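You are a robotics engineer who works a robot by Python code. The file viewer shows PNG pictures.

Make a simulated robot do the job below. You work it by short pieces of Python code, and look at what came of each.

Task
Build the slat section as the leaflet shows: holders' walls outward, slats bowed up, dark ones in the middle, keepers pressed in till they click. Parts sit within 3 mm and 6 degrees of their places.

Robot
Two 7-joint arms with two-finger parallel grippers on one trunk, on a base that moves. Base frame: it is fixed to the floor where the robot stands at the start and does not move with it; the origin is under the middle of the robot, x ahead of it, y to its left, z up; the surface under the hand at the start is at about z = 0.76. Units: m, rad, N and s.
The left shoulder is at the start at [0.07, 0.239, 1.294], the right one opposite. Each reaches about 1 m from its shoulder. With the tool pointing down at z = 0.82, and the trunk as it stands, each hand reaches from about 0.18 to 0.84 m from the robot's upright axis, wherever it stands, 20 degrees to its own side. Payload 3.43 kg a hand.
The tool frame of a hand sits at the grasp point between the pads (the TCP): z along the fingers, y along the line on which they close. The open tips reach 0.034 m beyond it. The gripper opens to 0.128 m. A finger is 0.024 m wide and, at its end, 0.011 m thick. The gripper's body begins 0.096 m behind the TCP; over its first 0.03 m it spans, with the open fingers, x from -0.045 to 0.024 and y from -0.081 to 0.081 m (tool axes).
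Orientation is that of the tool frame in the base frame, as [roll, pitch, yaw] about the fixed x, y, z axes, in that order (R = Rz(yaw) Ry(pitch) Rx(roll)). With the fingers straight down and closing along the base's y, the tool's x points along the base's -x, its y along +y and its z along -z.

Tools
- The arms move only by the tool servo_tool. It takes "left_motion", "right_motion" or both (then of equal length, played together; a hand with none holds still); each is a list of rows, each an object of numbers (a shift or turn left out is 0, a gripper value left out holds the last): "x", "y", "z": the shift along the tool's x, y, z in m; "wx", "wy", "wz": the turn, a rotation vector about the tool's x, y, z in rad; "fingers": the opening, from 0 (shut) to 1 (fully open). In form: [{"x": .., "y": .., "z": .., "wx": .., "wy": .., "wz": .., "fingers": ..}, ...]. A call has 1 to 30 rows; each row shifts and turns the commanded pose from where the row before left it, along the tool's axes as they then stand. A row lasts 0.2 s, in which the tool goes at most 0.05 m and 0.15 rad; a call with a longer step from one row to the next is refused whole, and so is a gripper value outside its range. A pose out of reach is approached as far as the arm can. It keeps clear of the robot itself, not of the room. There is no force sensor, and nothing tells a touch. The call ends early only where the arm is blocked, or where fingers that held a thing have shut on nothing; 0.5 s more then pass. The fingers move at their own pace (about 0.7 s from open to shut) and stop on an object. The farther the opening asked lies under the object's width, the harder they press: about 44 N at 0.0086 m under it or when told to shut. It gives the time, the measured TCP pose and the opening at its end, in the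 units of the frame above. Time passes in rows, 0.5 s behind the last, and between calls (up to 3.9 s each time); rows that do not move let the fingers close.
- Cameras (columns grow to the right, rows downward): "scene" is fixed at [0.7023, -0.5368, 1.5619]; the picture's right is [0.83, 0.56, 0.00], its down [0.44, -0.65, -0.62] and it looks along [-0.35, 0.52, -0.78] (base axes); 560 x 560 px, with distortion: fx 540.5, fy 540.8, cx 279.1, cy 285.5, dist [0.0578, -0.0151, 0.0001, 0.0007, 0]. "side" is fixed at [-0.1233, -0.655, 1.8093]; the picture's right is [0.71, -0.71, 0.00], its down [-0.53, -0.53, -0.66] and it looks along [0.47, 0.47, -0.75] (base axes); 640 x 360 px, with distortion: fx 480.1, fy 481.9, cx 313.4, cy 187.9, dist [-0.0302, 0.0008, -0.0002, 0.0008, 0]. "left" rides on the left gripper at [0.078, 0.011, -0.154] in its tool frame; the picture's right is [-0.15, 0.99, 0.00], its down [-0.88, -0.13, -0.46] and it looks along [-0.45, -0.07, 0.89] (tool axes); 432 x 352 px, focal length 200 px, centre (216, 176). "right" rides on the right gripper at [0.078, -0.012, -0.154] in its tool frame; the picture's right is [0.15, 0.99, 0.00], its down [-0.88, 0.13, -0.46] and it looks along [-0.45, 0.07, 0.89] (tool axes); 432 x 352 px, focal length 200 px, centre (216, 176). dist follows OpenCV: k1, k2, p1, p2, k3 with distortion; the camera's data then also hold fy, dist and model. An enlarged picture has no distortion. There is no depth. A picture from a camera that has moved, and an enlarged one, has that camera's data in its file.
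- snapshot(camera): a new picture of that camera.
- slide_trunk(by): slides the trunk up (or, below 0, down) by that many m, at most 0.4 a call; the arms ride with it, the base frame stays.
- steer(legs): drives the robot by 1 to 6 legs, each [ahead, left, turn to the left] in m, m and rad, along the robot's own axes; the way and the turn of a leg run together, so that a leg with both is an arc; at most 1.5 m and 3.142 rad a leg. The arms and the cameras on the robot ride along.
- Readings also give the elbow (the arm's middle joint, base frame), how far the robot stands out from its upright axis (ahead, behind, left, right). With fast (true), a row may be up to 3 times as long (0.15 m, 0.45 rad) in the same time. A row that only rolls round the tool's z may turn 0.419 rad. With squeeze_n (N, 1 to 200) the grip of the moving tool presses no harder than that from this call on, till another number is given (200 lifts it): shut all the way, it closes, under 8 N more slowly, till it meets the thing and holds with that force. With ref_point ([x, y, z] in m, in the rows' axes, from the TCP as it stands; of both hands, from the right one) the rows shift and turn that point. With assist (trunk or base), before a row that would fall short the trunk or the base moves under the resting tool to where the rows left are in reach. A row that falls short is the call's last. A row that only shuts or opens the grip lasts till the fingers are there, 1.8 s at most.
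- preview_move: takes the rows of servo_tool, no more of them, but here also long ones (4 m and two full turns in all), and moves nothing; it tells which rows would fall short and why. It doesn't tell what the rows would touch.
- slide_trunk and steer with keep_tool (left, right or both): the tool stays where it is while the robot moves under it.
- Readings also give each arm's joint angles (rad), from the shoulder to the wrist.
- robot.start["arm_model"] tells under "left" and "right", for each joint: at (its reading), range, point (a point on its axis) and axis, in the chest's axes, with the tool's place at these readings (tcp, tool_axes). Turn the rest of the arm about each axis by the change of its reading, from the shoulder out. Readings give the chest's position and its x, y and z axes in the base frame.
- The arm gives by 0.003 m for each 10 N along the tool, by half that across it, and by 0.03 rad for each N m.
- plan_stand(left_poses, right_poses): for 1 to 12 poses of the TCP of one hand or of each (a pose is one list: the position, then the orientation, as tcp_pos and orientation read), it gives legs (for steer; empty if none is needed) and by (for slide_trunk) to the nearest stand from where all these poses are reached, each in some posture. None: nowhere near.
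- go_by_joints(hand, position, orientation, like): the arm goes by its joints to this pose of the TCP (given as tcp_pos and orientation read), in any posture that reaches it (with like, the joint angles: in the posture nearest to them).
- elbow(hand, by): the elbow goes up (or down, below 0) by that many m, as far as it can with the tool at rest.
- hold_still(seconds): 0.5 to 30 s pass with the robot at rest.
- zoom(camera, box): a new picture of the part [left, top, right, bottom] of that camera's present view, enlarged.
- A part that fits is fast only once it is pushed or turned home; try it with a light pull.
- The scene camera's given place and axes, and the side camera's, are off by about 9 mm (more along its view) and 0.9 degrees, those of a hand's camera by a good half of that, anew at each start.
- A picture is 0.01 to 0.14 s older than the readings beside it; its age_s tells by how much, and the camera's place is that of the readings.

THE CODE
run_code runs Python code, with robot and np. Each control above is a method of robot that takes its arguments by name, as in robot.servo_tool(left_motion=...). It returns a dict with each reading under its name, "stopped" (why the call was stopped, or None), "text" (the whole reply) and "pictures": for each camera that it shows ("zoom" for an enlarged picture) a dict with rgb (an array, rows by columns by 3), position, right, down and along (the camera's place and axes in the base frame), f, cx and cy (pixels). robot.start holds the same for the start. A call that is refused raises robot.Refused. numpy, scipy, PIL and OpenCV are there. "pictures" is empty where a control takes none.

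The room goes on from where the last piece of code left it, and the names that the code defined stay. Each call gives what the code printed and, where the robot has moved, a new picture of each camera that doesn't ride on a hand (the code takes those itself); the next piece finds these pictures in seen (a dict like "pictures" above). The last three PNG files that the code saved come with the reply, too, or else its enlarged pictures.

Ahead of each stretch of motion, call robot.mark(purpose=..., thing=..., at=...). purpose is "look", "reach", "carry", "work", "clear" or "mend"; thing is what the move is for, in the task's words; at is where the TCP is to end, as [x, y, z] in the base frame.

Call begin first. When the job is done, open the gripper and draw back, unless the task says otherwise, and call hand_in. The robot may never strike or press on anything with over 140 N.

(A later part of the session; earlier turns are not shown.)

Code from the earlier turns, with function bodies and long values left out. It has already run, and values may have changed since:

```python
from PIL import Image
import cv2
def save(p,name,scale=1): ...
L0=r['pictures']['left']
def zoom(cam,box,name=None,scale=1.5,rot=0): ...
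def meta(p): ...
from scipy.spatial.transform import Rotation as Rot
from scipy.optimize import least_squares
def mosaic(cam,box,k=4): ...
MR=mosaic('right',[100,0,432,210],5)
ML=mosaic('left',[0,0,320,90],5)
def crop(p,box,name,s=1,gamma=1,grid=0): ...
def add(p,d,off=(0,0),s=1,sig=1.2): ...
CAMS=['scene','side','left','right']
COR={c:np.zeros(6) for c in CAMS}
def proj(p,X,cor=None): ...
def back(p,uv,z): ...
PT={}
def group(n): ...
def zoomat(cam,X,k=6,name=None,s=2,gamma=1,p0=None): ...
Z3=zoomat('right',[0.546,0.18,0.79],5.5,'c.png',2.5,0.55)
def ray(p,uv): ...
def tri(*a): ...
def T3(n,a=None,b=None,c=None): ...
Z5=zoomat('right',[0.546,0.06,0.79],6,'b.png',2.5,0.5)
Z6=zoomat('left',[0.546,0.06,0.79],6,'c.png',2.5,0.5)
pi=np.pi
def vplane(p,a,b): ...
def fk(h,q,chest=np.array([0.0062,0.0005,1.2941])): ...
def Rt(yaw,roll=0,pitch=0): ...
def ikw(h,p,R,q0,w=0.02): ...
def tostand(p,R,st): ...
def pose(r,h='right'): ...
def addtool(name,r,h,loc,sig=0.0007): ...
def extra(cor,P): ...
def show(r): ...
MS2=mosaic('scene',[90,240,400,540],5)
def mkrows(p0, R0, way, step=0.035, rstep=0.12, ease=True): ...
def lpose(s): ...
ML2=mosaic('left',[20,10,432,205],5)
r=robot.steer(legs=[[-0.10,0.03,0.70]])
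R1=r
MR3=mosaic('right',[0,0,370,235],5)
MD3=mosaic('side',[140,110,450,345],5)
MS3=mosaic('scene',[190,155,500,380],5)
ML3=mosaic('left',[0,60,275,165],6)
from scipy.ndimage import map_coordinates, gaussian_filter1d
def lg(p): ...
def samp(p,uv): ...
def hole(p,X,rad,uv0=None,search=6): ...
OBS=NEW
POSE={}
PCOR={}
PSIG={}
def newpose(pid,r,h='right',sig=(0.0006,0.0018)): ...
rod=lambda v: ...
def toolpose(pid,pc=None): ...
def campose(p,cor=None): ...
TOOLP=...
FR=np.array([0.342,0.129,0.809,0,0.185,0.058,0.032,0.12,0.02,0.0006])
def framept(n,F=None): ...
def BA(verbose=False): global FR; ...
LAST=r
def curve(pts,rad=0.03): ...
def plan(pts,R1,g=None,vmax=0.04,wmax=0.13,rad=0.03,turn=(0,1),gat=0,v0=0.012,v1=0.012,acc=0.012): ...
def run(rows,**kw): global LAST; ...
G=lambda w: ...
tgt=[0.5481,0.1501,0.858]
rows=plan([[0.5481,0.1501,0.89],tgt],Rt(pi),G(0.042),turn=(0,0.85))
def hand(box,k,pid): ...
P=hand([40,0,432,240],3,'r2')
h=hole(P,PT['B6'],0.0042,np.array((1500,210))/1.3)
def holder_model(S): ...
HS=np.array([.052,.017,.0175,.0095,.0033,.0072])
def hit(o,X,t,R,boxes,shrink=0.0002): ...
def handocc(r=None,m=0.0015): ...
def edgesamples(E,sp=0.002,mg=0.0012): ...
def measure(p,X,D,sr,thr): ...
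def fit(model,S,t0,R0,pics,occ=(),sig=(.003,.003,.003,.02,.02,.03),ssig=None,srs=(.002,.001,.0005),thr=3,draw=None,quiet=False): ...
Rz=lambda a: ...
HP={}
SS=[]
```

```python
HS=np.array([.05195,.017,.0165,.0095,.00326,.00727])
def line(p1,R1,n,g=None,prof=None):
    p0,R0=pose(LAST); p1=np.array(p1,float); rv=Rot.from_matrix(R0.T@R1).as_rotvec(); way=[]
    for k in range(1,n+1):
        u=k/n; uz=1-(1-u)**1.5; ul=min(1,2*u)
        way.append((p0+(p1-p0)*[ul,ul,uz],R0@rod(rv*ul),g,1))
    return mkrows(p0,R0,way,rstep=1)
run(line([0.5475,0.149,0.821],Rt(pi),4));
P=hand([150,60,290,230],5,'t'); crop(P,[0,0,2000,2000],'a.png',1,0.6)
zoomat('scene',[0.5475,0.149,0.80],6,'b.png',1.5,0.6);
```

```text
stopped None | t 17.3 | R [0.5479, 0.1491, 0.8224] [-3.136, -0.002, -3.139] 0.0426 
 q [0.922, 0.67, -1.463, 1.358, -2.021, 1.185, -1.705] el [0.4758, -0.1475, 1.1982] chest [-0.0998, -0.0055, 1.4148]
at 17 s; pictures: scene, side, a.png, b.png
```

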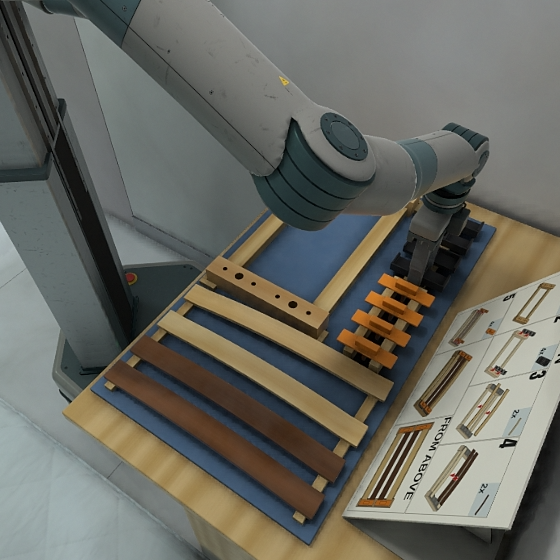

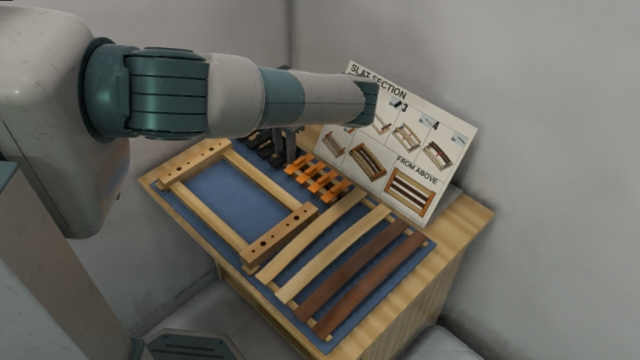

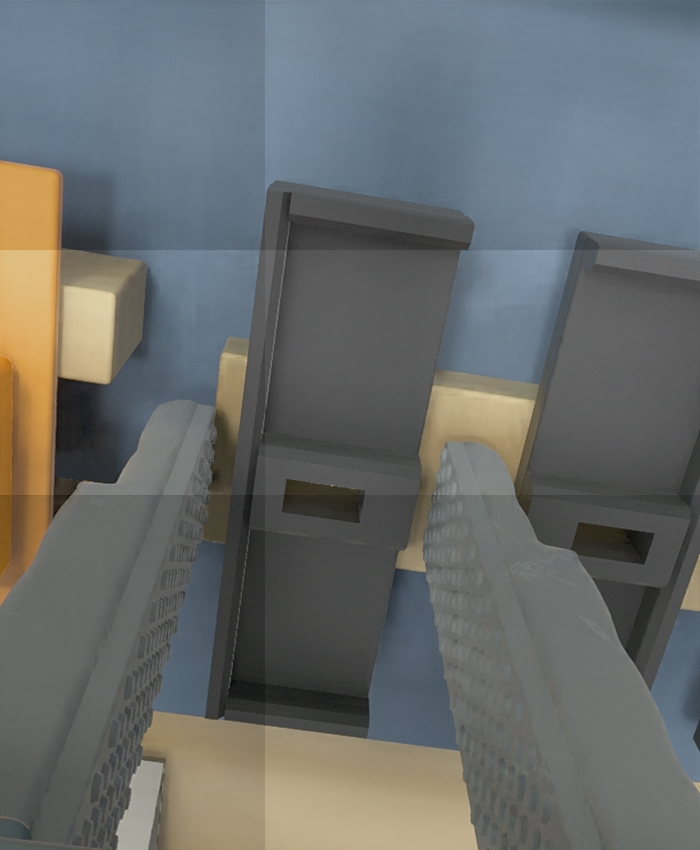

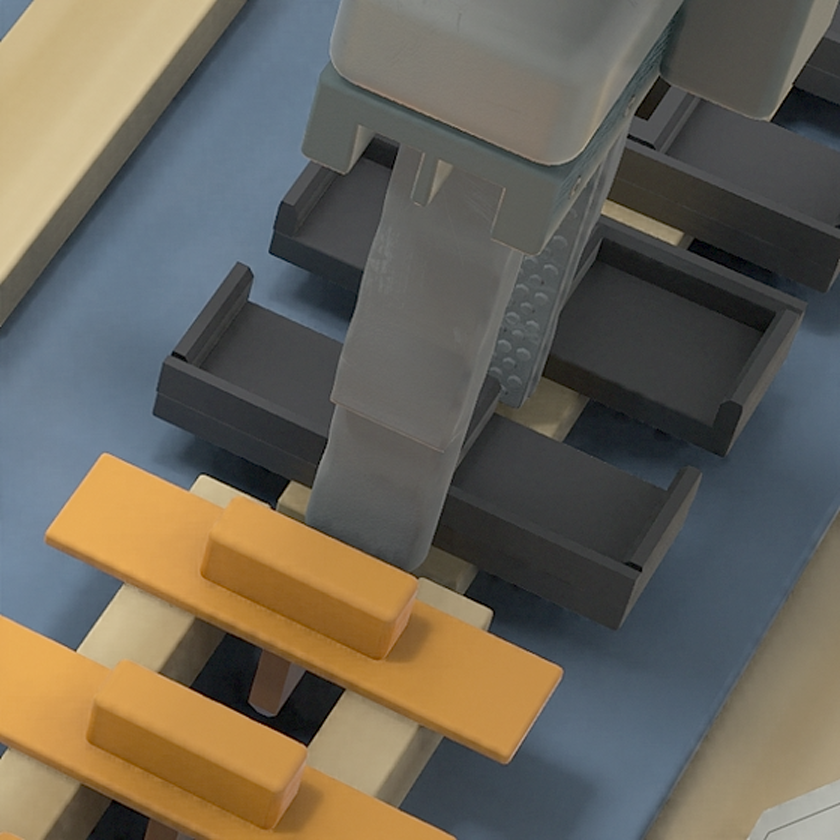

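```python
CMD=[np.array([0.5485,0.149,0.8214]),Rt(pi,0.0037,-0.0013)]; NC=3
def applyrows(rows):
    p,R=CMD
    for w in rows:
        p=p+R@[w.get('x',0),w.get('y',0),w.get('z',0)]; R=R@rod([w.get('wx',0),w.get('wy',0),w.get('wz',0)])
    return [p,R]
def run(rows,free=True,**kw):
    global LAST,NC
    for i in range(0,len(rows),30):
        LAST=robot.servo_tool(right_motion=rows[i:i+30],**kw)
        if LAST['stopped']: CMD[:]=pose(LAST); NC=1; show(LAST); return LAST
        CMD[:]=applyrows(rows[i:i+30])
    p,R=pose(LAST); dp=p-CMD[0]; dr=Rot.from_matrix(R@CMD[1].T).as_rotvec()
    show(LAST); print(' meas-cmd',np.round(dp*1000,1),np.round(dr*1000,1))
    if free:
        NC+=1; a=max(1/NC,0.15); CMD[:]=[CMD[0]+a*dp,rod(a*dr)@CMD[1]]
    return LAST
def plan(pts,R1,g=None,vmax=0.04,wmax=0.13,rad=0.03,turn=(0,1),gat=0,v0=0.008,v1=0.008,acc=0.010):
    p0,R0=CMD; C,s=curve([p0]+list(pts),rad); L=s[-1]
    rv=Rot.from_matrix(R0.T@R1).as_rotvec() if np.ndim(R1)==2 else np.array(R1)
    ang=np.linalg.norm(rv)
    u=np.linspace(0,1,600); ss=u*L
    fr=np.clip((u-turn[0])/(turn[1]-turn[0]),0,1); fr=0.5*fr+0.5*fr*fr*(3-2*fr)
    v=np.minimum(vmax,np.minimum(np.sqrt(v0**2+2*acc*ss),np.sqrt(v1**2+2*acc*(L-ss))))
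    dt=np.maximum(np.diff(ss)/v[1:],np.diff(fr)*ang/wmax); T=np.r_[0,np.cumsum(dt)]
    n=max(1,int(np.ceil(T[-1]))); way=[]
    for k in range(1,n+1):
        uu=np.interp(T[-1]*k/n,T,u); f_=np.interp(uu,u,fr)
        way.append((np.array([np.interp(uu*L,s,C[:,i]) for i in range(3)]),R0@rod(rv*f_),g if uu>=gat else None,1))
    return mkrows(p0,R0,way,rstep=1)
def line(p1,R1,n,g=None,lat=2):
    p0,R0=CMD; p1=np.array(p1,float); rv=Rot.from_matrix(R0.T@R1).as_rotvec(); way=[]
    for k in range(1,n+1):
        u=k/n; uz=1-(1-u)**1.3; ul=min(1,lat*u)
        way.append((p0+(p1-p0)*[ul,ul,uz],R0@rod(rv*ul),g,1))
    return mkrows(p0,R0,way,rstep=1)
run([{'fingers':0.0}],free=False)
P=hand([150,60,290,230],5,'t')
t,R,_=fit(holder_model,HS,*HP[1],[P],[handocc()],sig=(.002,.002,.001,.01,.01,.02),draw=['a.png'])
tt,RR=pose(LAST); GR=(RR.T@(t-tt),RR.T@R); print(np.round(GR[0]*1000,2))
```

```text
stopped None | t 18.1 | R [0.5475, 0.1489, 0.8221] [-3.136, -0.002, -3.14] 0.0334 
 q [0.922, 0.67, -1.463, 1.358, -2.021, 1.185, -1.702] el [0.4801, -0.15, 1.2018] chest [-0.0999, -0.0056, 1.4148]
 meas-cmd [-1.  -0.1  0.7] [-1.9  0.7  1.6]
pos [546.01 149.24 799.26] rpy(mrad) [-3.3  0.8 -1.8]  | right n=146 med=0.16 
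[ 1.44  0.47 22.84]
at 18 s; pictures: scene, side, a.png
```

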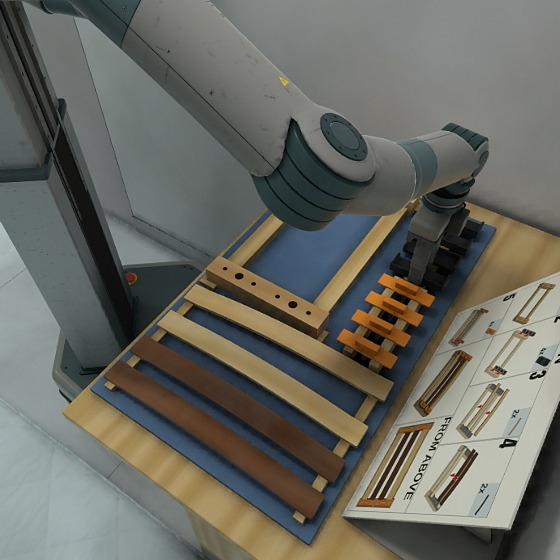

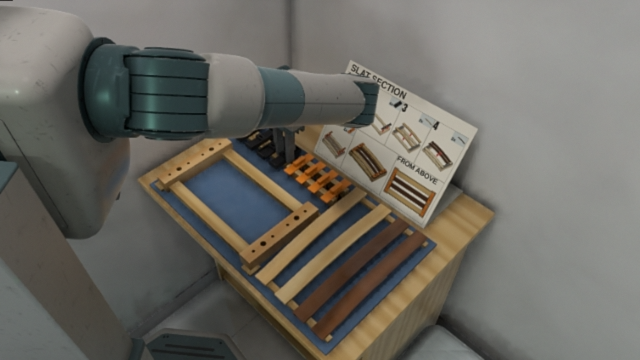

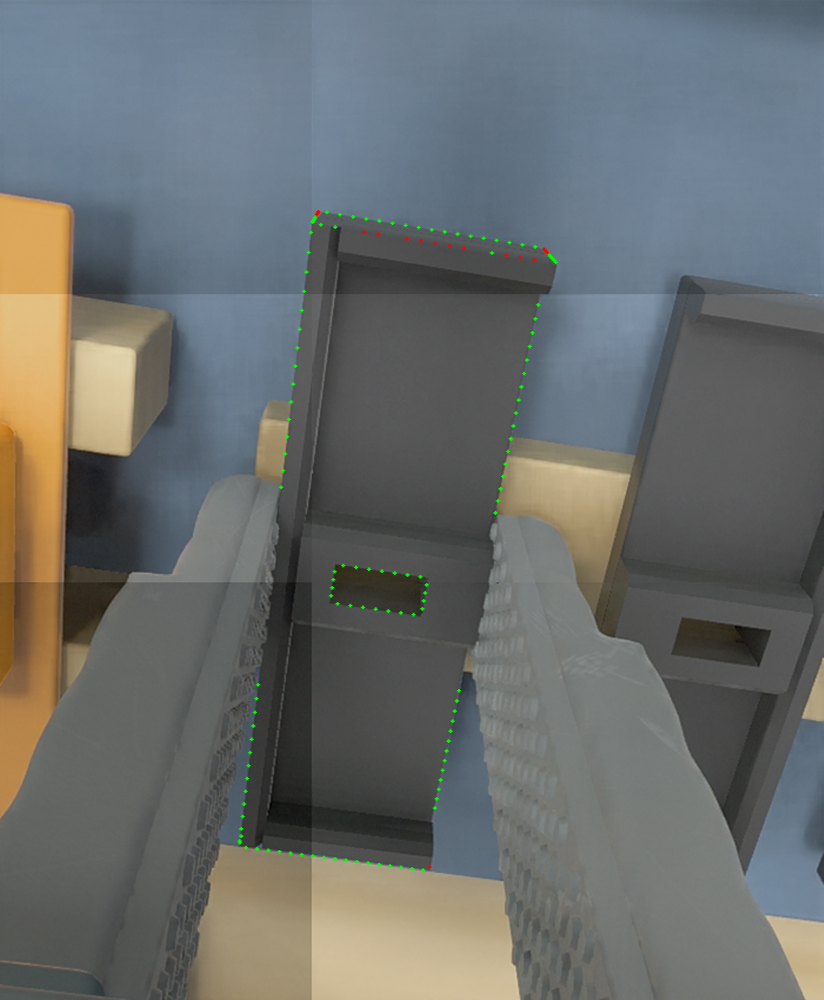

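```python
def tcp_for(t,R):  # tool pose that puts the held part at (t,R)
    RR=R@GR[1].T; return np.array(t)-RR@GR[0],RR
SEAT=lambda n:(framept(n)+[0,0,HS[2]],Rz(FR[3]+(0 if n[0]=='A' else pi)))
pt,Rr=tcp_for(*SEAT('A5')); print(pt)
robot.mark(purpose='carry',thing='holder',at=pt.tolist())
c=CMD[0]
rows=plan([[c[0],c[1],0.895],[pt[0],pt[1],0.895],pt+[0,0,0.020]],Rr,turn=(0.2,0.8),rad=0.025); print(len(rows))
run(rows)
P=hand([130,0,300,230],5,'t'); crop(P,[0,0,2000,2000],'a.png',0.9,0.6)
PL=zoomat('left',framept('A5')+[0,0,0.015],6); PL['pid']='l1'; Image.fromarray(cv2.resize((255*(PL['rgb'][::-1,::-1]/255.)**0.6).astype(np.uint8),None,fx=2.5,fy=2.5,interpolation=cv2.INTER_CUBIC)).save('b.png')
print(LAST['left_tcp_pos'],LAST['left_orientation'])
```

```text
[ 0.40167723 -0.05627255  0.84883615]
11
stopped None | t 20.9 | R [0.3995, -0.0558, 0.8699] [-3.137, -0.001, -3.14] 0.0334 
 q [0.705, 1.152, -1.517, 2.131, -2.3, 1.169, -1.328] el [0.4506, -0.3564, 1.2609] chest [-0.1, -0.0062, 1.4125]
 meas-cmd [-2.2  0.5  1.1] [-2.3 -0.2 -1.3]
[0.056, 0.2618, 0.9277] [-3.134, 1.089, -3.124]
at 21 s; pictures: scene, side, a.png, b.png
```

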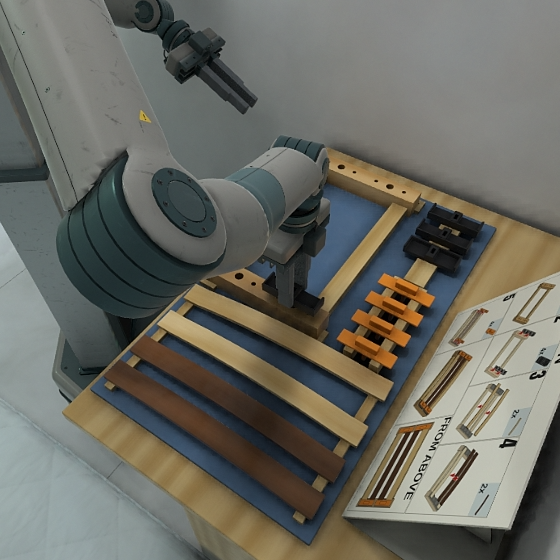

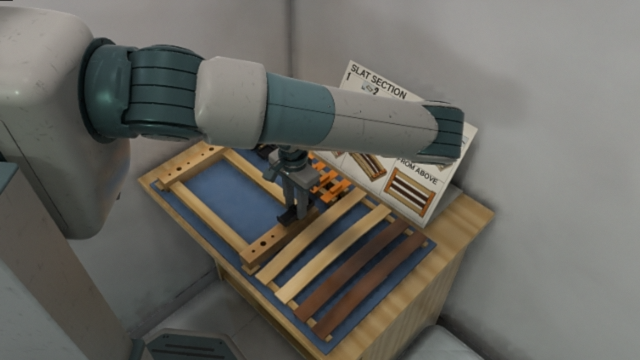

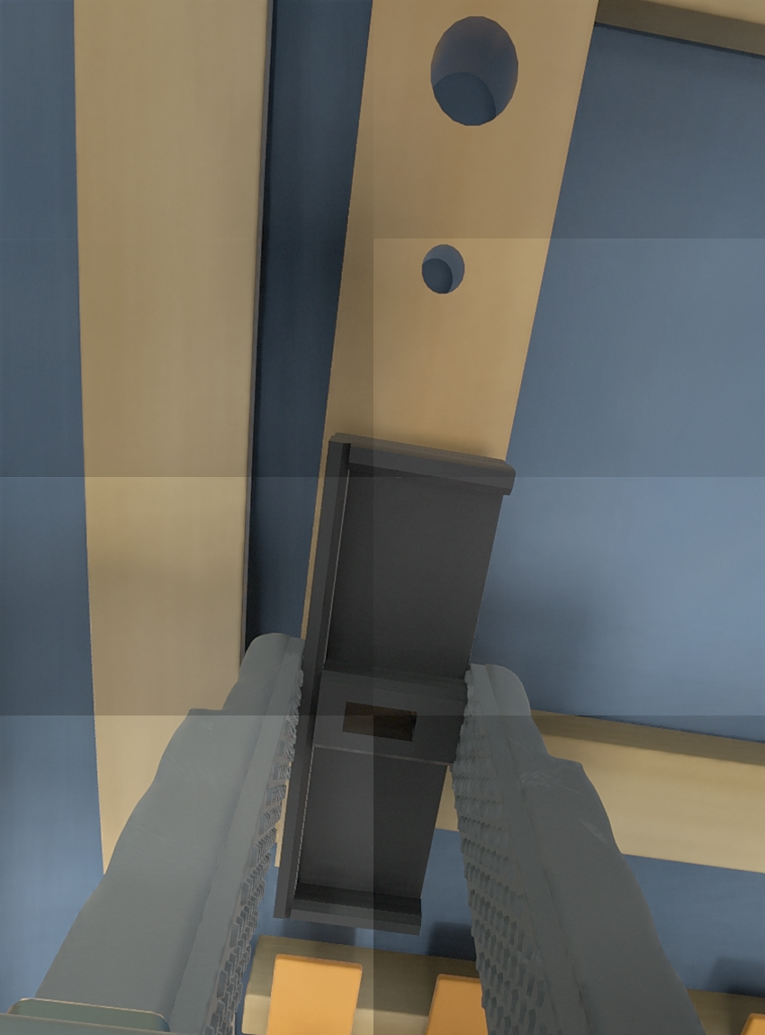

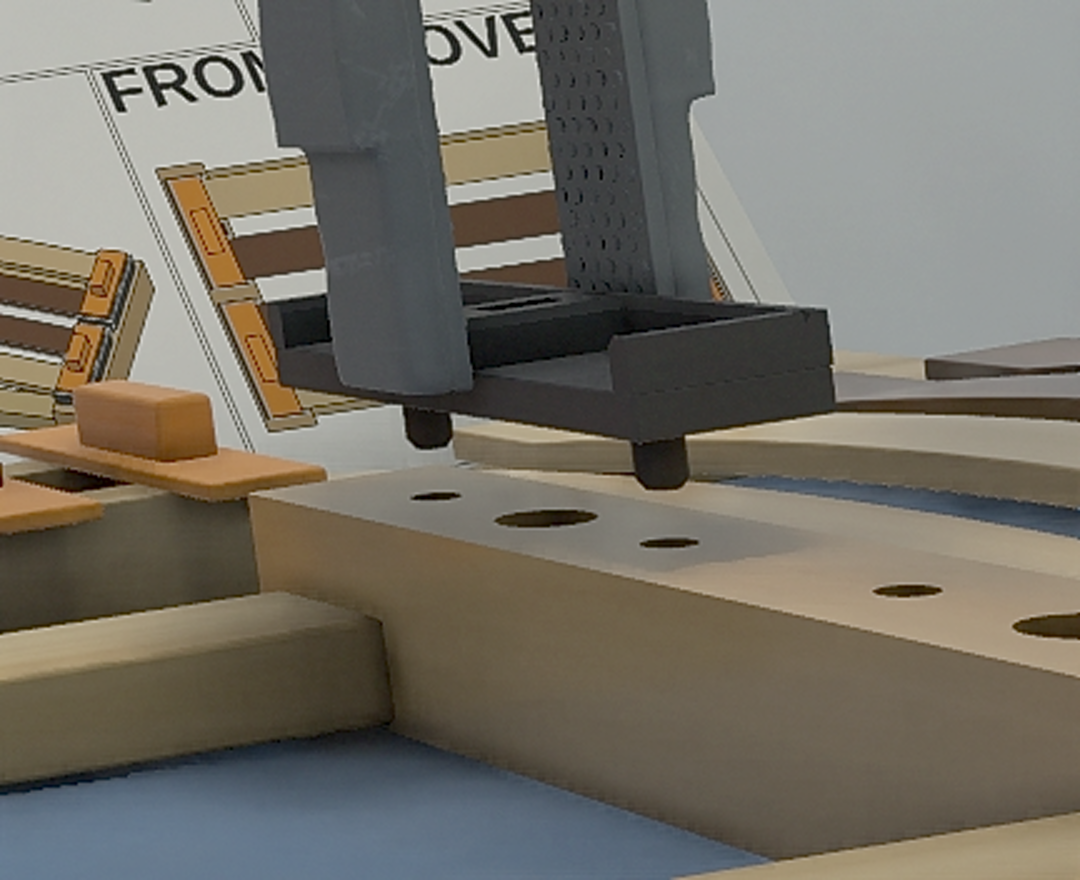

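```python
_campose=campose
def campose(p,cor=None):
    if cor is None and '_loc' in p: return p['_loc']
    return _campose(p,cor)
def rail_model(S):
    L,W=FR[7],FR[8]+0.00005
    E=[((-L,-W,0),(-L,W,0)),((L,-W,0),(L,W,0))]+[((a,s*W,0),(a+L/2,s*W,0)) for a in(-L,-L/2,0,L/2) for s in(-1,1)]
    for x,rad in zip([-FR[5]-FR[6],-FR[5],-FR[5]+FR[6],FR[5]-FR[6],FR[5],FR[5]+FR[6]],[.00422,.00799,.00422]*2):
        for a in np.arange(12)*pi/6:
            c=np.array([x+rad*np.cos(a),rad*np.sin(a),0]); d=np.array([-np.sin(a),np.cos(a),0])*.0016; E.append((c-d,c+d))
    return np.array([((-L,-W,-.04),(L,W,0))]),np.array(E)
def railpose(n): return (framept(n+'2')+framept(n+'5'))/2,Rz(FR[3])
def localize(p,n,occ,draw=None,srs=(.004,.002,.001,.0005),quiet=True):
    t0,R0=railpose(n); fixed=p['cam'] in('scene','side')
    t,R,_=fit(rail_model,np.zeros(1),t0,R0,[p],occ,sig=(.0003,)*3+(.0003,)*3 if fixed else (.0015,.0015,.001,.0005,.001,.003),srs=(.001,.0005) if fixed else srs,draw=[draw] if draw else None,thr=4,quiet=quiet)
    o,Rc=campose(p); D=R0@R.T; p['_loc']=(t0+D@(o-t),D@Rc); return t-t0
PLACED={}
def occs(skip=None): return [(t,R,B) for k,(t,R,B) in PLACED.items() if k!=skip]
def grow(B,m): B=np.array(B); return B+np.array([-m,m])[None,:,None]
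def views(X,box=(130,0,300,230),cams=('left','scene','side')):
    V={'right':hand(box,5,'t')}
    for c in cams: V[c]=zoomat(c,X,6 if c!='left' else 5)
    return V
HBOX=[((-.052,-.017,-.0165),(.052,.017,0)),((-.036,-.004,-.029),(-.028,.004,0)),((.028,-.004,-.029),(.036,.004,0))]
def see_holder(n,use=('right','left','scene','side'),draw=('a.png','b.png','c.png')):
    global V
    tt,RR=pose(LAST); t,R=tt+RR@GR[0],RR@GR[1]
    V=views(framept(n)+[0,0,0.015],cams=[c for c in use if c!='right'])
    for c in use: print(c,np.round(localize(V[c],n[0],[handocc(m=.003),(t,R,grow(HBOX,.004))]+occs(),quiet=False)*1000,1))
    for c in use: fit(holder_model,HS,t,R,[V[c]],[handocc(m=.003)]+occs(),sig=(.002,.002,.001,.003,.003,.005),srs=(.003,.0015,.001,.0005))
    t,R,_=fit(holder_model,HS,t,R,[V[c] for c in use],[handocc(m=.003)]+occs(),sig=(.002,.002,.002,.01,.01,.01),srs=(.003,.0015,.001,.0005),draw=draw)
    ts,Rs=SEAT(n); print('ERR',np.round((t-ts)*1000,2),np.round(Rot.from_matrix(R@Rs.T).as_rotvec()*1000,1)); return t,R
t,R=see_holder('A5')
```

```text
pos [343.07 -56.18 810.35] rpy(mrad) [ 0.  -0.2 -1.1]  | right n=163 med=0.25 
right [ 0.9 -0.3  0.9]
pos [342.43 -56.32 811.11] rpy(mrad) [-0.2  0.5 -0.3]  | left n=383 med=0.12 
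left [ 0.3 -0.5  1.6]
pos [342.26 -56.01 809.56] rpy(mrad) [ 0.1  0.1 -0.6]  | scene n=155 med=0.34 
scene [ 0.1 -0.2  0.1]
pos [342.19 -55.86 809.62] rpy(mrad) [ 0.1  0.1 -0.6]  | side n=186 med=0.37 
side [ 0.1 -0.   0.1]
pos [399.25 -55.79 846.53] rpy(mrad) [-2.4  3.1 -1. ]  | right n=145 med=0.19 
pos [399.1  -55.59 847.85] rpy(mrad) [ 0.1  0.  -3.1]  | left n=123 med=0.46 
pos [399.04 -54.88 846.85] rpy(mrad) [-0.7 -1.  -1. ]  | scene n=111 med=0.25 
pos [399.89 -55.26 847.18] rpy(mrad) [-2.5  0.3 -0.8]  | side n=88 med=0.14 
pos [399.27 -55.73 847.89] rpy(mrad) [ 1.2 -1.6 -0.2]  | right n=124 med=1.10 | left n=128 med=0.48 | scene n=104 med=0.39 | side n=91 med=0.51 
ERR [-0.94  0.13 21.89] [ 1.2 -1.6  0.2]
at 21 s; pictures: a.png, b.png, c.png
```

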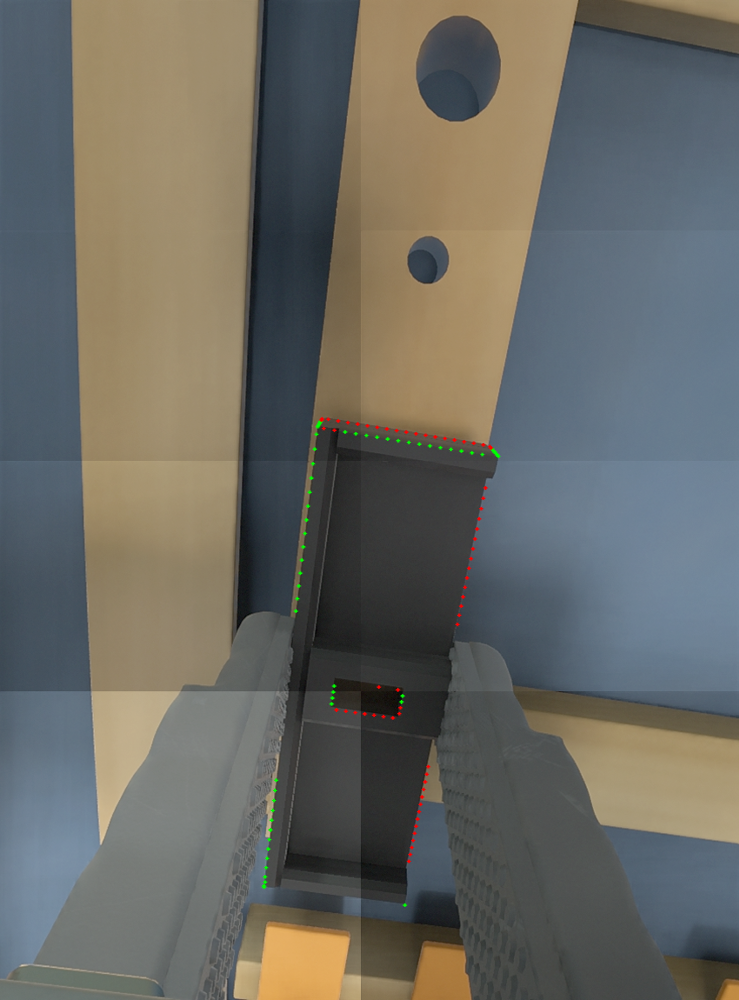

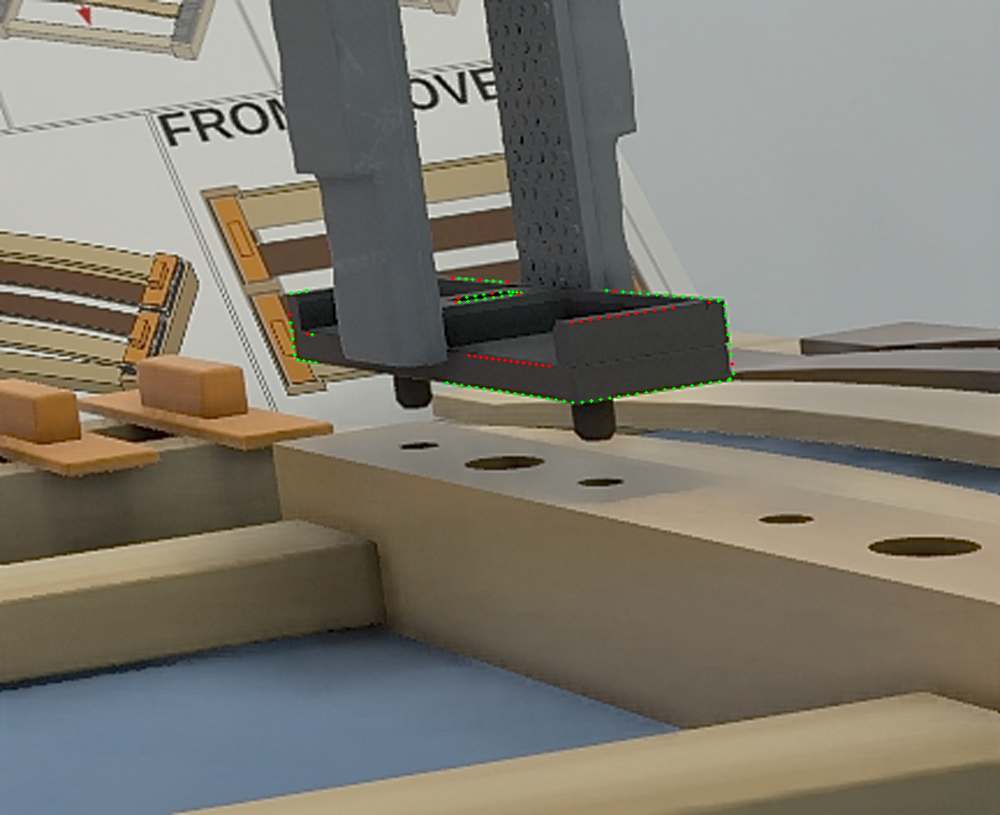

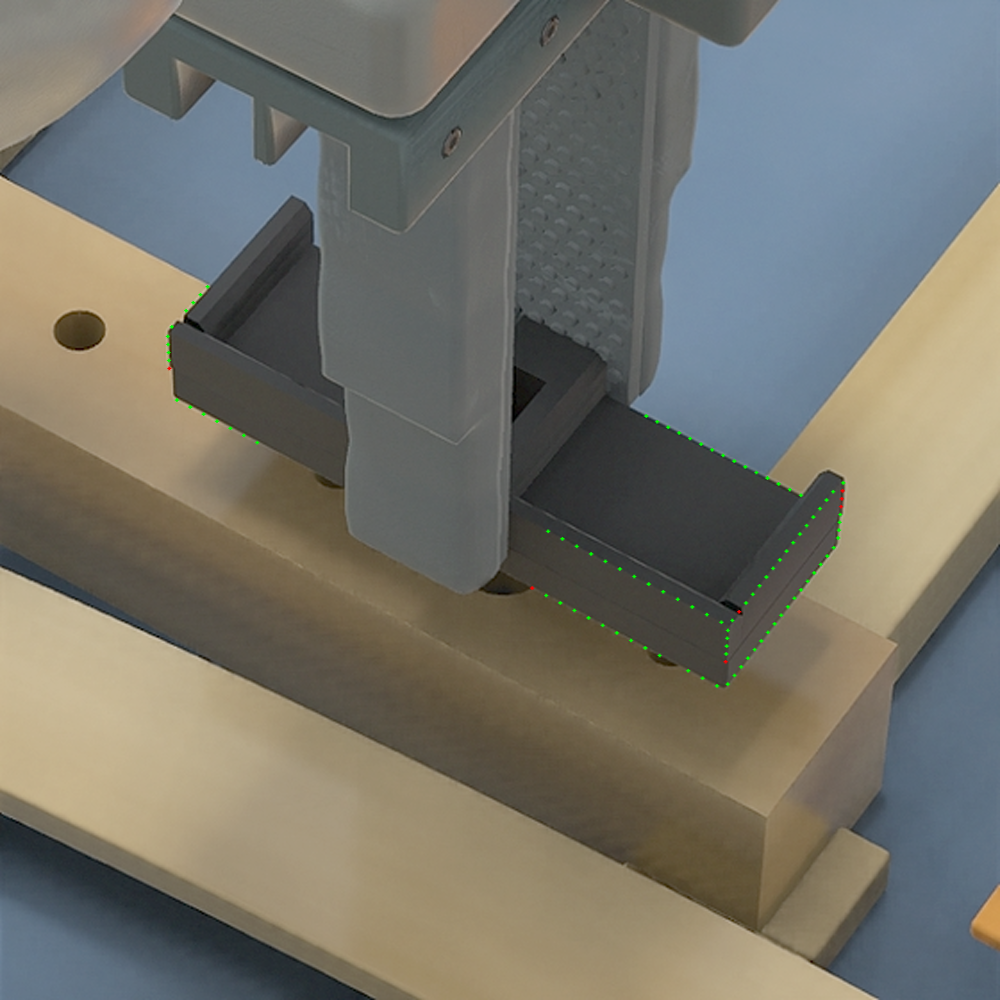

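```python
def see_holder(n,use=('right','left','scene','side'),draw=(None,'b.png')):
    global V
    tt,RR=pose(LAST); t,R=tt+RR@GR[0],RR@GR[1]
    V=views(framept(n)+[0,0,0.015],cams=[c for c in use if c!='right'])
    for c in use: print(c,np.round(localize(V[c],n[0],[handocc(m=.003),(t,R,grow(HBOX,.004))]+occs())*1000,1),end=' ')
    print()
    for c in use[:2]: fit(holder_model,HS,t,R,[V[c]],[handocc(m=.003)]+occs(),sig=(.002,.002,.001,.003,.003,.005),srs=(.003,.0015,.001,.0005))
    t,R,_=fit(holder_model,HS,t,R,[V[c] for c in use],[handocc(m=.003)]+occs(),sig=(.002,.002,.002,.01,.01,.01),srs=(.003,.0015,.001,.0005),draw=draw)
    ts,Rs=SEAT(n); print('ERR',np.round((t-ts)*1000,2),np.round(Rot.from_matrix(R@Rs.T).as_rotvec()*1000,1)); return t,R
def corrected(t,R,ts,Rs,dz,rot=(0,0,1)):
    rv=Rot.from_matrix(Rs@R.T).as_rotvec()*rot; D=rod(rv); tt=pose(LAST)[0]
    return CMD[0]+(ts+[0,0,dz]-(tt+D@(t-tt))),D@CMD[1]
run(line(*corrected(t,R,*SEAT('A5'),0.013),2),free=False)
t,R=see_holder('A5')
```

```text
stopped None | t 22.0 | R [0.4012, -0.0552, 0.8606] [-3.137, -0.001, -3.14] 0.0334 
 q [0.696, 1.141, -1.52, 2.105, -2.307, 1.154, -1.335] el [0.4463, -0.3504, 1.2522] chest [-0.1, -0.0062, 1.4124]
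 meas-cmd [-0.9  1.1  0.4] [-1.7 -0.1 -0.8]
right [-0.   1.3  0.7] left [ 0.4 -0.5  1.6] scene [ 0.1 -0.2  0. ] side [0.1 0.  0.1] 
pos [401.23 -55.9  837.3 ] rpy(mrad) [-2.4  3.1 -1.1]  | right n=146 med=0.26 
pos [400.73 -55.54 838.96] rpy(mrad) [-0.4 -0.4 -3.5]  | left n=126 med=0.40 
pos [401.2  -55.89 838.89] rpy(mrad) [-0.9 -1.9 -1.1]  | right n=119 med=0.93 | left n=128 med=0.41 | scene n=106 med=0.29 | side n=89 med=0.39 
ERR [ 0.99 -0.03 12.9 ] [-0.9 -1.9 -0.7]
at 22 s; pictures: scene, side, b.png
```

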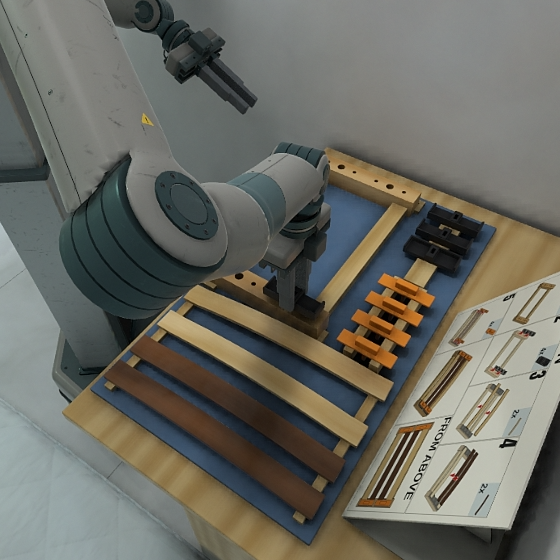

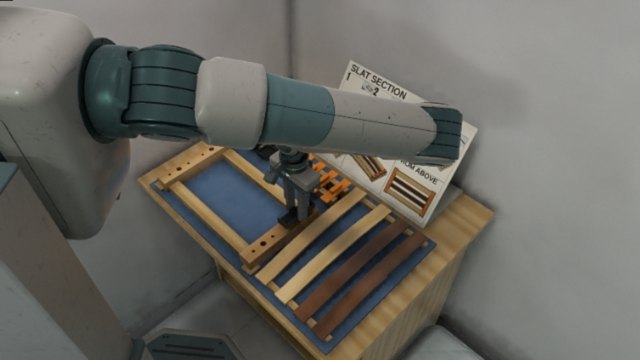

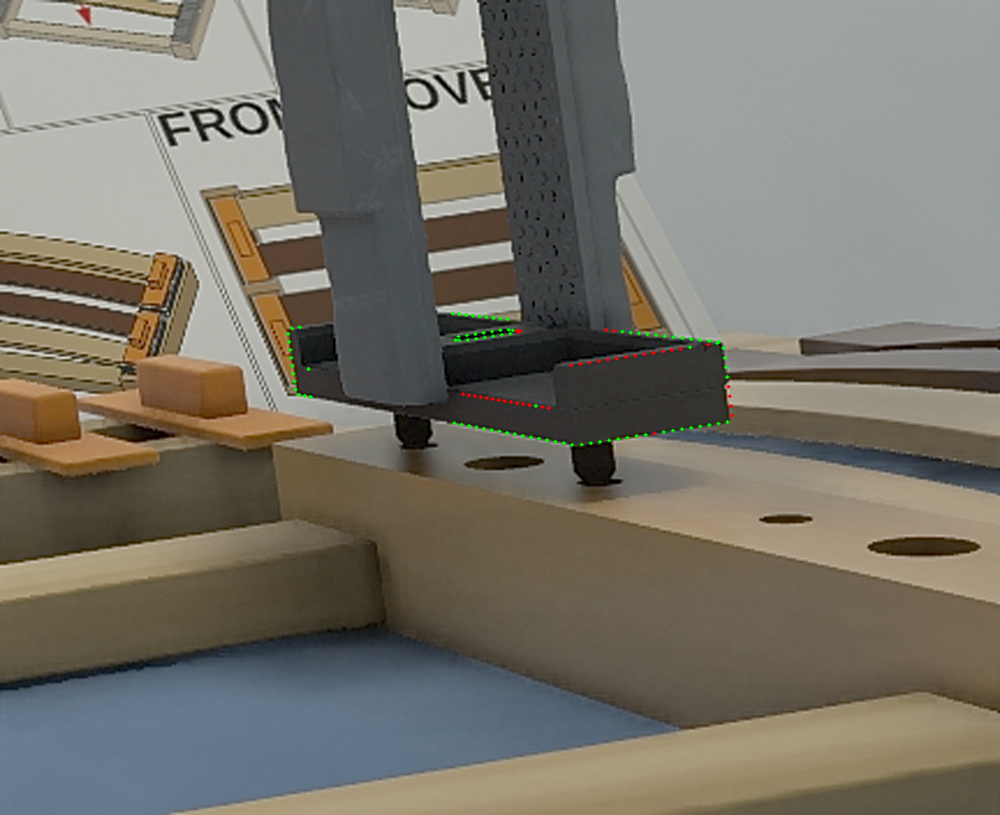

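```python
def mark(p,pts,name,sc=3,gamma=0.6,box=None):
    im=cv2.resize((255*(p['rgb']/255.)**gamma).astype(np.uint8),None,fx=sc,fy=sc,interpolation=cv2.INTER_CUBIC)
    for X,col in pts:
        for u in np.atleast_2d(proj(p,X)): cv2.circle(im,tuple(np.round((u*sc-0.5)*16).astype(int)),22,col,-1,cv2.LINE_AA,4)
    if box is not None: im=im[max(0,int(box[1]*sc)):int(box[3]*sc),max(0,int(box[0]*sc)):int(box[2]*sc)]
    Image.fromarray(im[::-1,::-1] if p['cam']=='left' else im).save(name)
th=np.linspace(0,2*pi,24); circ=np.c_[np.cos(th),np.sin(th),0*th]
u=proj(V['left'],framept('A5'))
mark(V['left'],[((circ*.004+[s*.032,0,-.0255])@R.T+t,(0,255,0)) for s in(-1,1)]+[(circ*.0042+framept(n),(255,0,0)) for n in('A4','A6')],'a.png',8,0.5,[u[0]-75,u[1]-25,u[0]+60,u[1]+45])
```

```text
at 22 s; pictures: a.png
```

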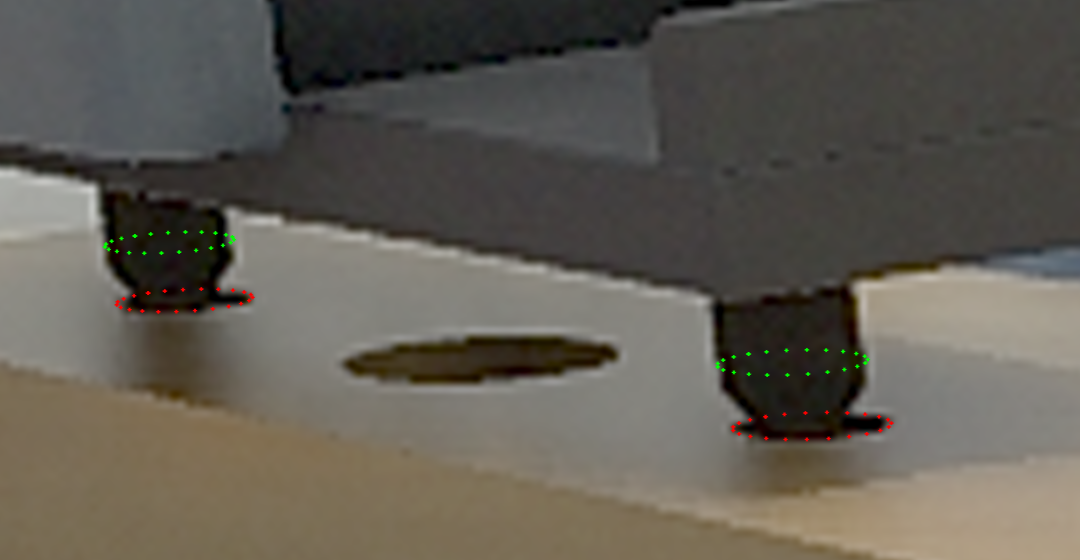

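```python
p1,R1_=corrected(t,R,*SEAT('A5'),-0.002); p1[0]+=0.0003
robot.mark(purpose='work',thing='holder',at=p1.tolist())
run(line(p1,R1_,5,lat=5),free=False)
t,R=see_holder('A5')
```

```text
stopped None | t 23.2 | R [0.4027, -0.0553, 0.8471] [-3.137, -0.002, -3.14] 0.0334 
 q [0.702, 1.127, -1.552, 2.073, -2.32, 1.122, -1.332] el [0.4488, -0.3462, 1.2515] chest [-0.1006, -0.007, 1.4153]
 meas-cmd [1.3 1.  1.8] [-1.7  0.9 -1.5]
right [ 0.8  0.4 -0.1] left [-0.3 -0.4  0.5] scene [ 0.1 -0.2  0. ] side [0.1 0.1 0.1] 
pos [400.45 -56.28 824.84] rpy(mrad) [-1.2  4.7 -0.9]  | right n=151 med=0.21 
pos [401.05 -56.63 826.23] rpy(mrad) [-0.8  0.8 -2.9]  | left n=127 med=0.38 
pos [400.46 -56.3  826.44] rpy(mrad) [-3.2 -2.2 -1.1]  | right n=127 med=0.84 | left n=120 med=0.26 | scene n=102 med=0.45 | side n=100 med=0.29 
ERR [ 0.25 -0.44  0.45] [-3.2 -2.2 -0.7]
at 23 s; pictures: scene, side, b.png
```

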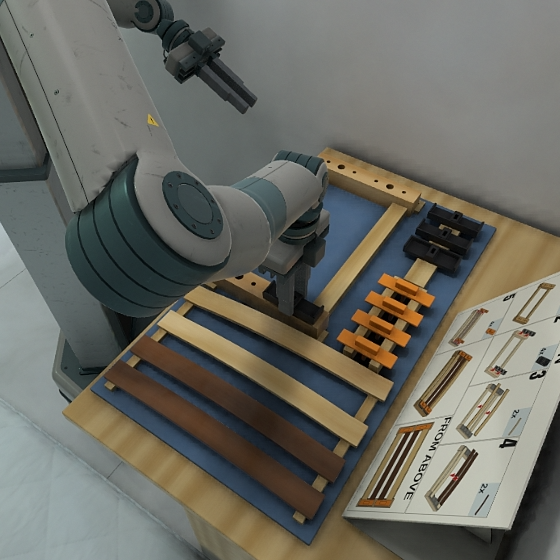

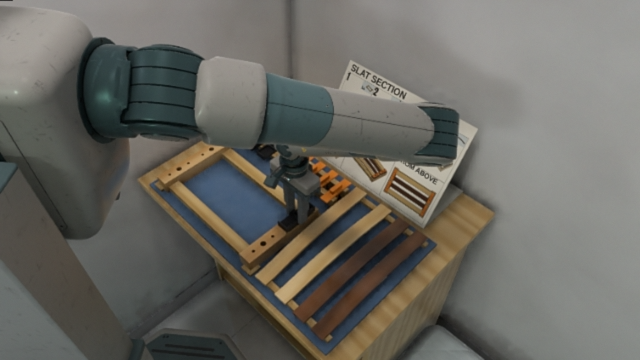

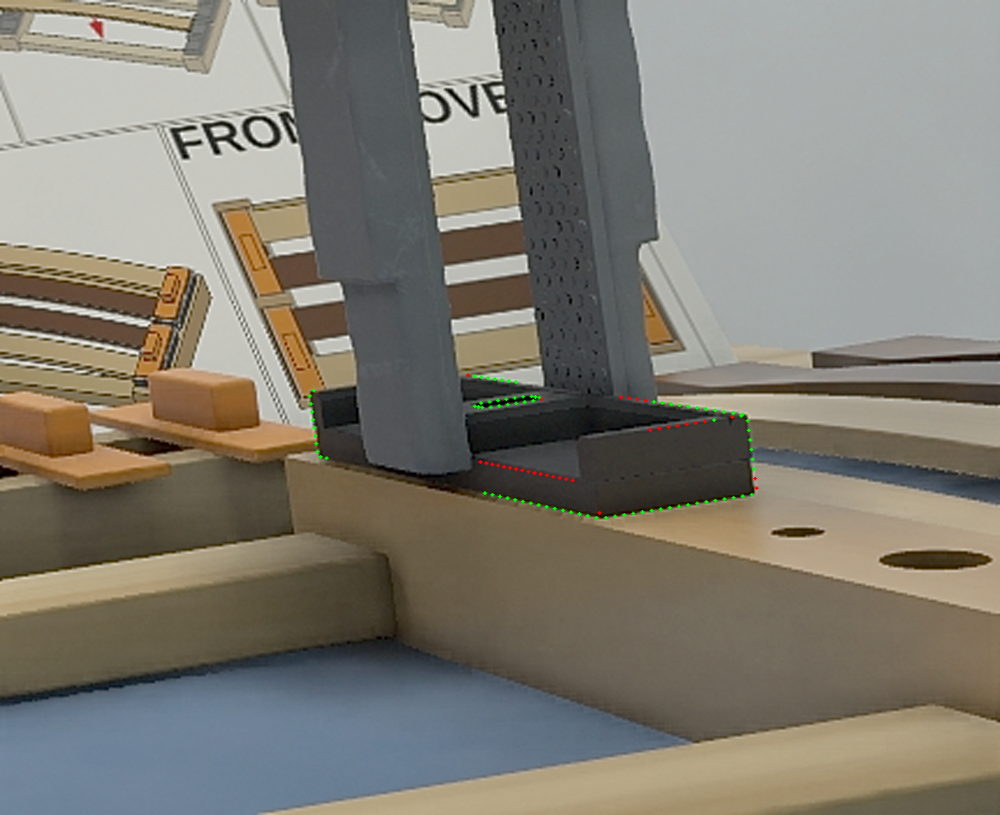

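```python
run(line(CMD[0]-[0,0,0.004],CMD[1],2),free=False)
t,R=see_holder('A5')
```

```text
stopped None | t 23.9 | R [0.4027, -0.0552, 0.847] [-3.136, -0.002, -3.14] 0.0334 
 q [0.702, 1.124, -1.552, 2.07, -2.316, 1.124, -1.335] el [0.4481, -0.3453, 1.2511] chest [-0.1019, -0.0058, 1.414]
 meas-cmd [1.3 1.1 5.7] [-2.7  0.9 -1.5]
right [0.3 1.2 1. ] left [-0.3  0.6 -1.9] scene [ 0.1 -0.2  0. ] side [0.1 0.1 0.1] 
pos [400.42 -56.27 824.94] rpy(mrad) [-2.1  4.5 -0.8]  | right n=150 med=0.23 
pos [401.31 -56.84 825.97] rpy(mrad) [-1.9  1.6 -2. ]  | left n=118 med=0.26 
pos [400.42 -56.27 826.32] rpy(mrad) [-2.8 -1.2 -1. ]  | right n=133 med=0.93 | left n=122 med=0.38 | scene n=102 med=0.51 | side n=100 med=0.33 
ERR [ 0.21 -0.41  0.33] [-2.8 -1.2 -0.5]
at 24 s; pictures: scene, side, b.png
```

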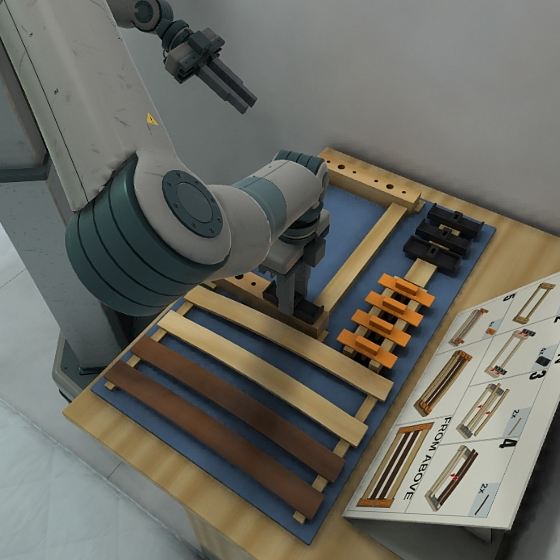

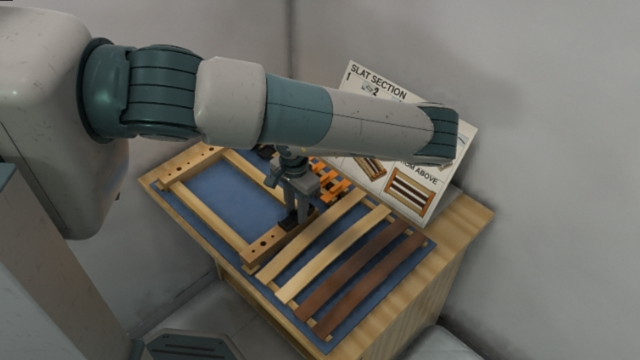

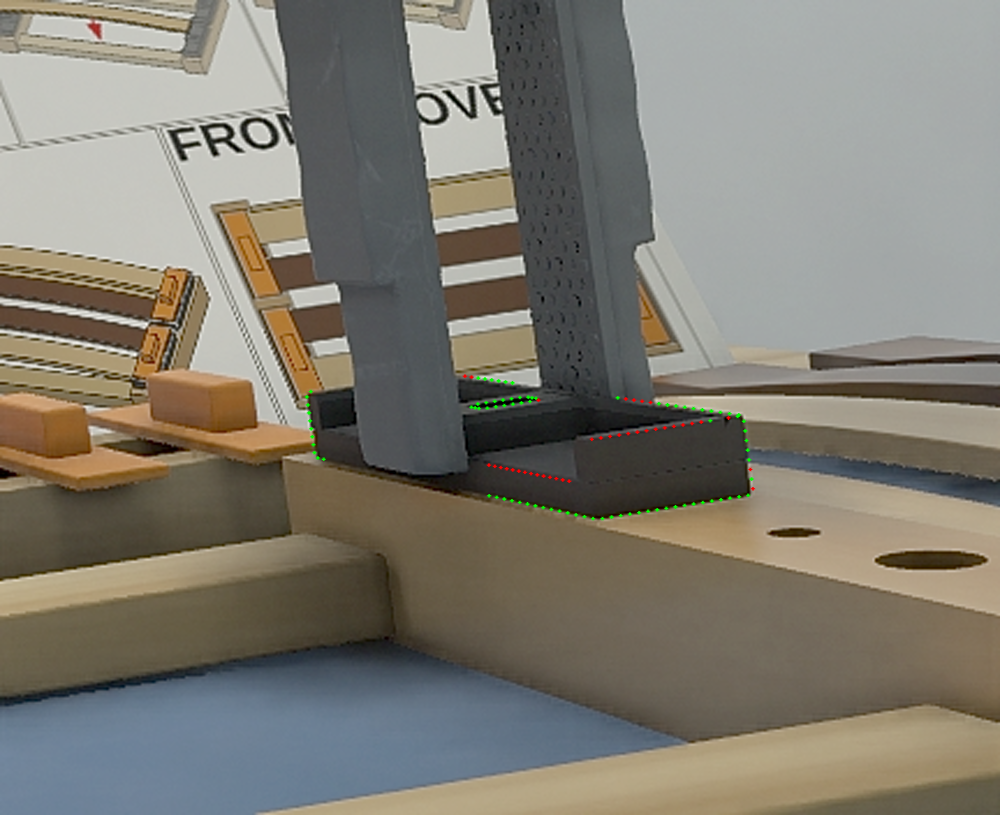

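```python
PLACED['A5']=(*SEAT('A5'),grow(HBOX[:1],.001))
def release_and_go(unload,g,pts,Rn,gnext=None,**kw):
    rows=([{'z':-unload}] if unload else [])+[{'fingers':g}]
    robot.mark(purpose='clear',thing=kw.pop('old'),at=[float(CMD[0][0]),float(CMD[0][1]),float(pts[0][2])])
    run(rows,free=False)
    robot.mark(purpose='reach',thing=kw.pop('new'),at=[float(v) for v in pts[-1]])
    rows=plan(pts,Rn,gnext,**kw); print(len(rows),'rows'); return run(rows)
c=CMD[0]; h=HP[2][0]
release_and_go(0.005,G(0.042),[[c[0],c[1],0.885],[h[0]+.001,h[1],0.875],[h[0]+.001,h[1],0.842]],Rt(pi),old='holder',new='holder',rad=0.018)
def see_pick(i,draw=['a.png']):
    global P
    P=hand([150,60,290,230],5,'t')
    t,R,_=fit(holder_model,HS,*HP[i],[P],[handocc()],sig=(.002,.002,.001,.004,.004,.01),srs=(.003,.0015,.001,.0005),draw=draw)
    tt,RR=pose(LAST); print('rel',np.round((t-tt)*1000,2)); return t,R
t,R=see_pick(2)
```

```text
stopped None | t 24.7 | R [0.4013, -0.0564, 0.8465] [-3.136, -0.004, -3.14] 0.0425 
 q [0.7, 1.122, -1.552, 2.07, -2.32, 1.124, -1.332] el [0.4482, -0.3422, 1.249] chest [-0.1005, -0.0075, 1.4147]
 meas-cmd [-0.1 -0.2  0.2] [-2.7  2.9 -1.5]
12 rows
stopped None | t 27.6 | R [0.5478, 0.2039, 0.8422] [-3.137, -0.004, -3.14] 0.0425 
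 q [0.977, 0.569, -1.456, 1.276, -1.997, 1.236, -1.703] el [0.4782, -0.1032, 1.2051] chest [-0.1002, -0.0056, 1.4118]
 meas-cmd [-0.7 -0.4  0.2] [-4.6  4.   1.6]
pos [546.59 205.39 800.58] rpy(mrad) [  -3.5   -1.3 3140.3]  | right n=144 med=0.17 
rel [ -1.21   1.49 -41.62]
at 28 s; pictures: scene, side, a.png
```

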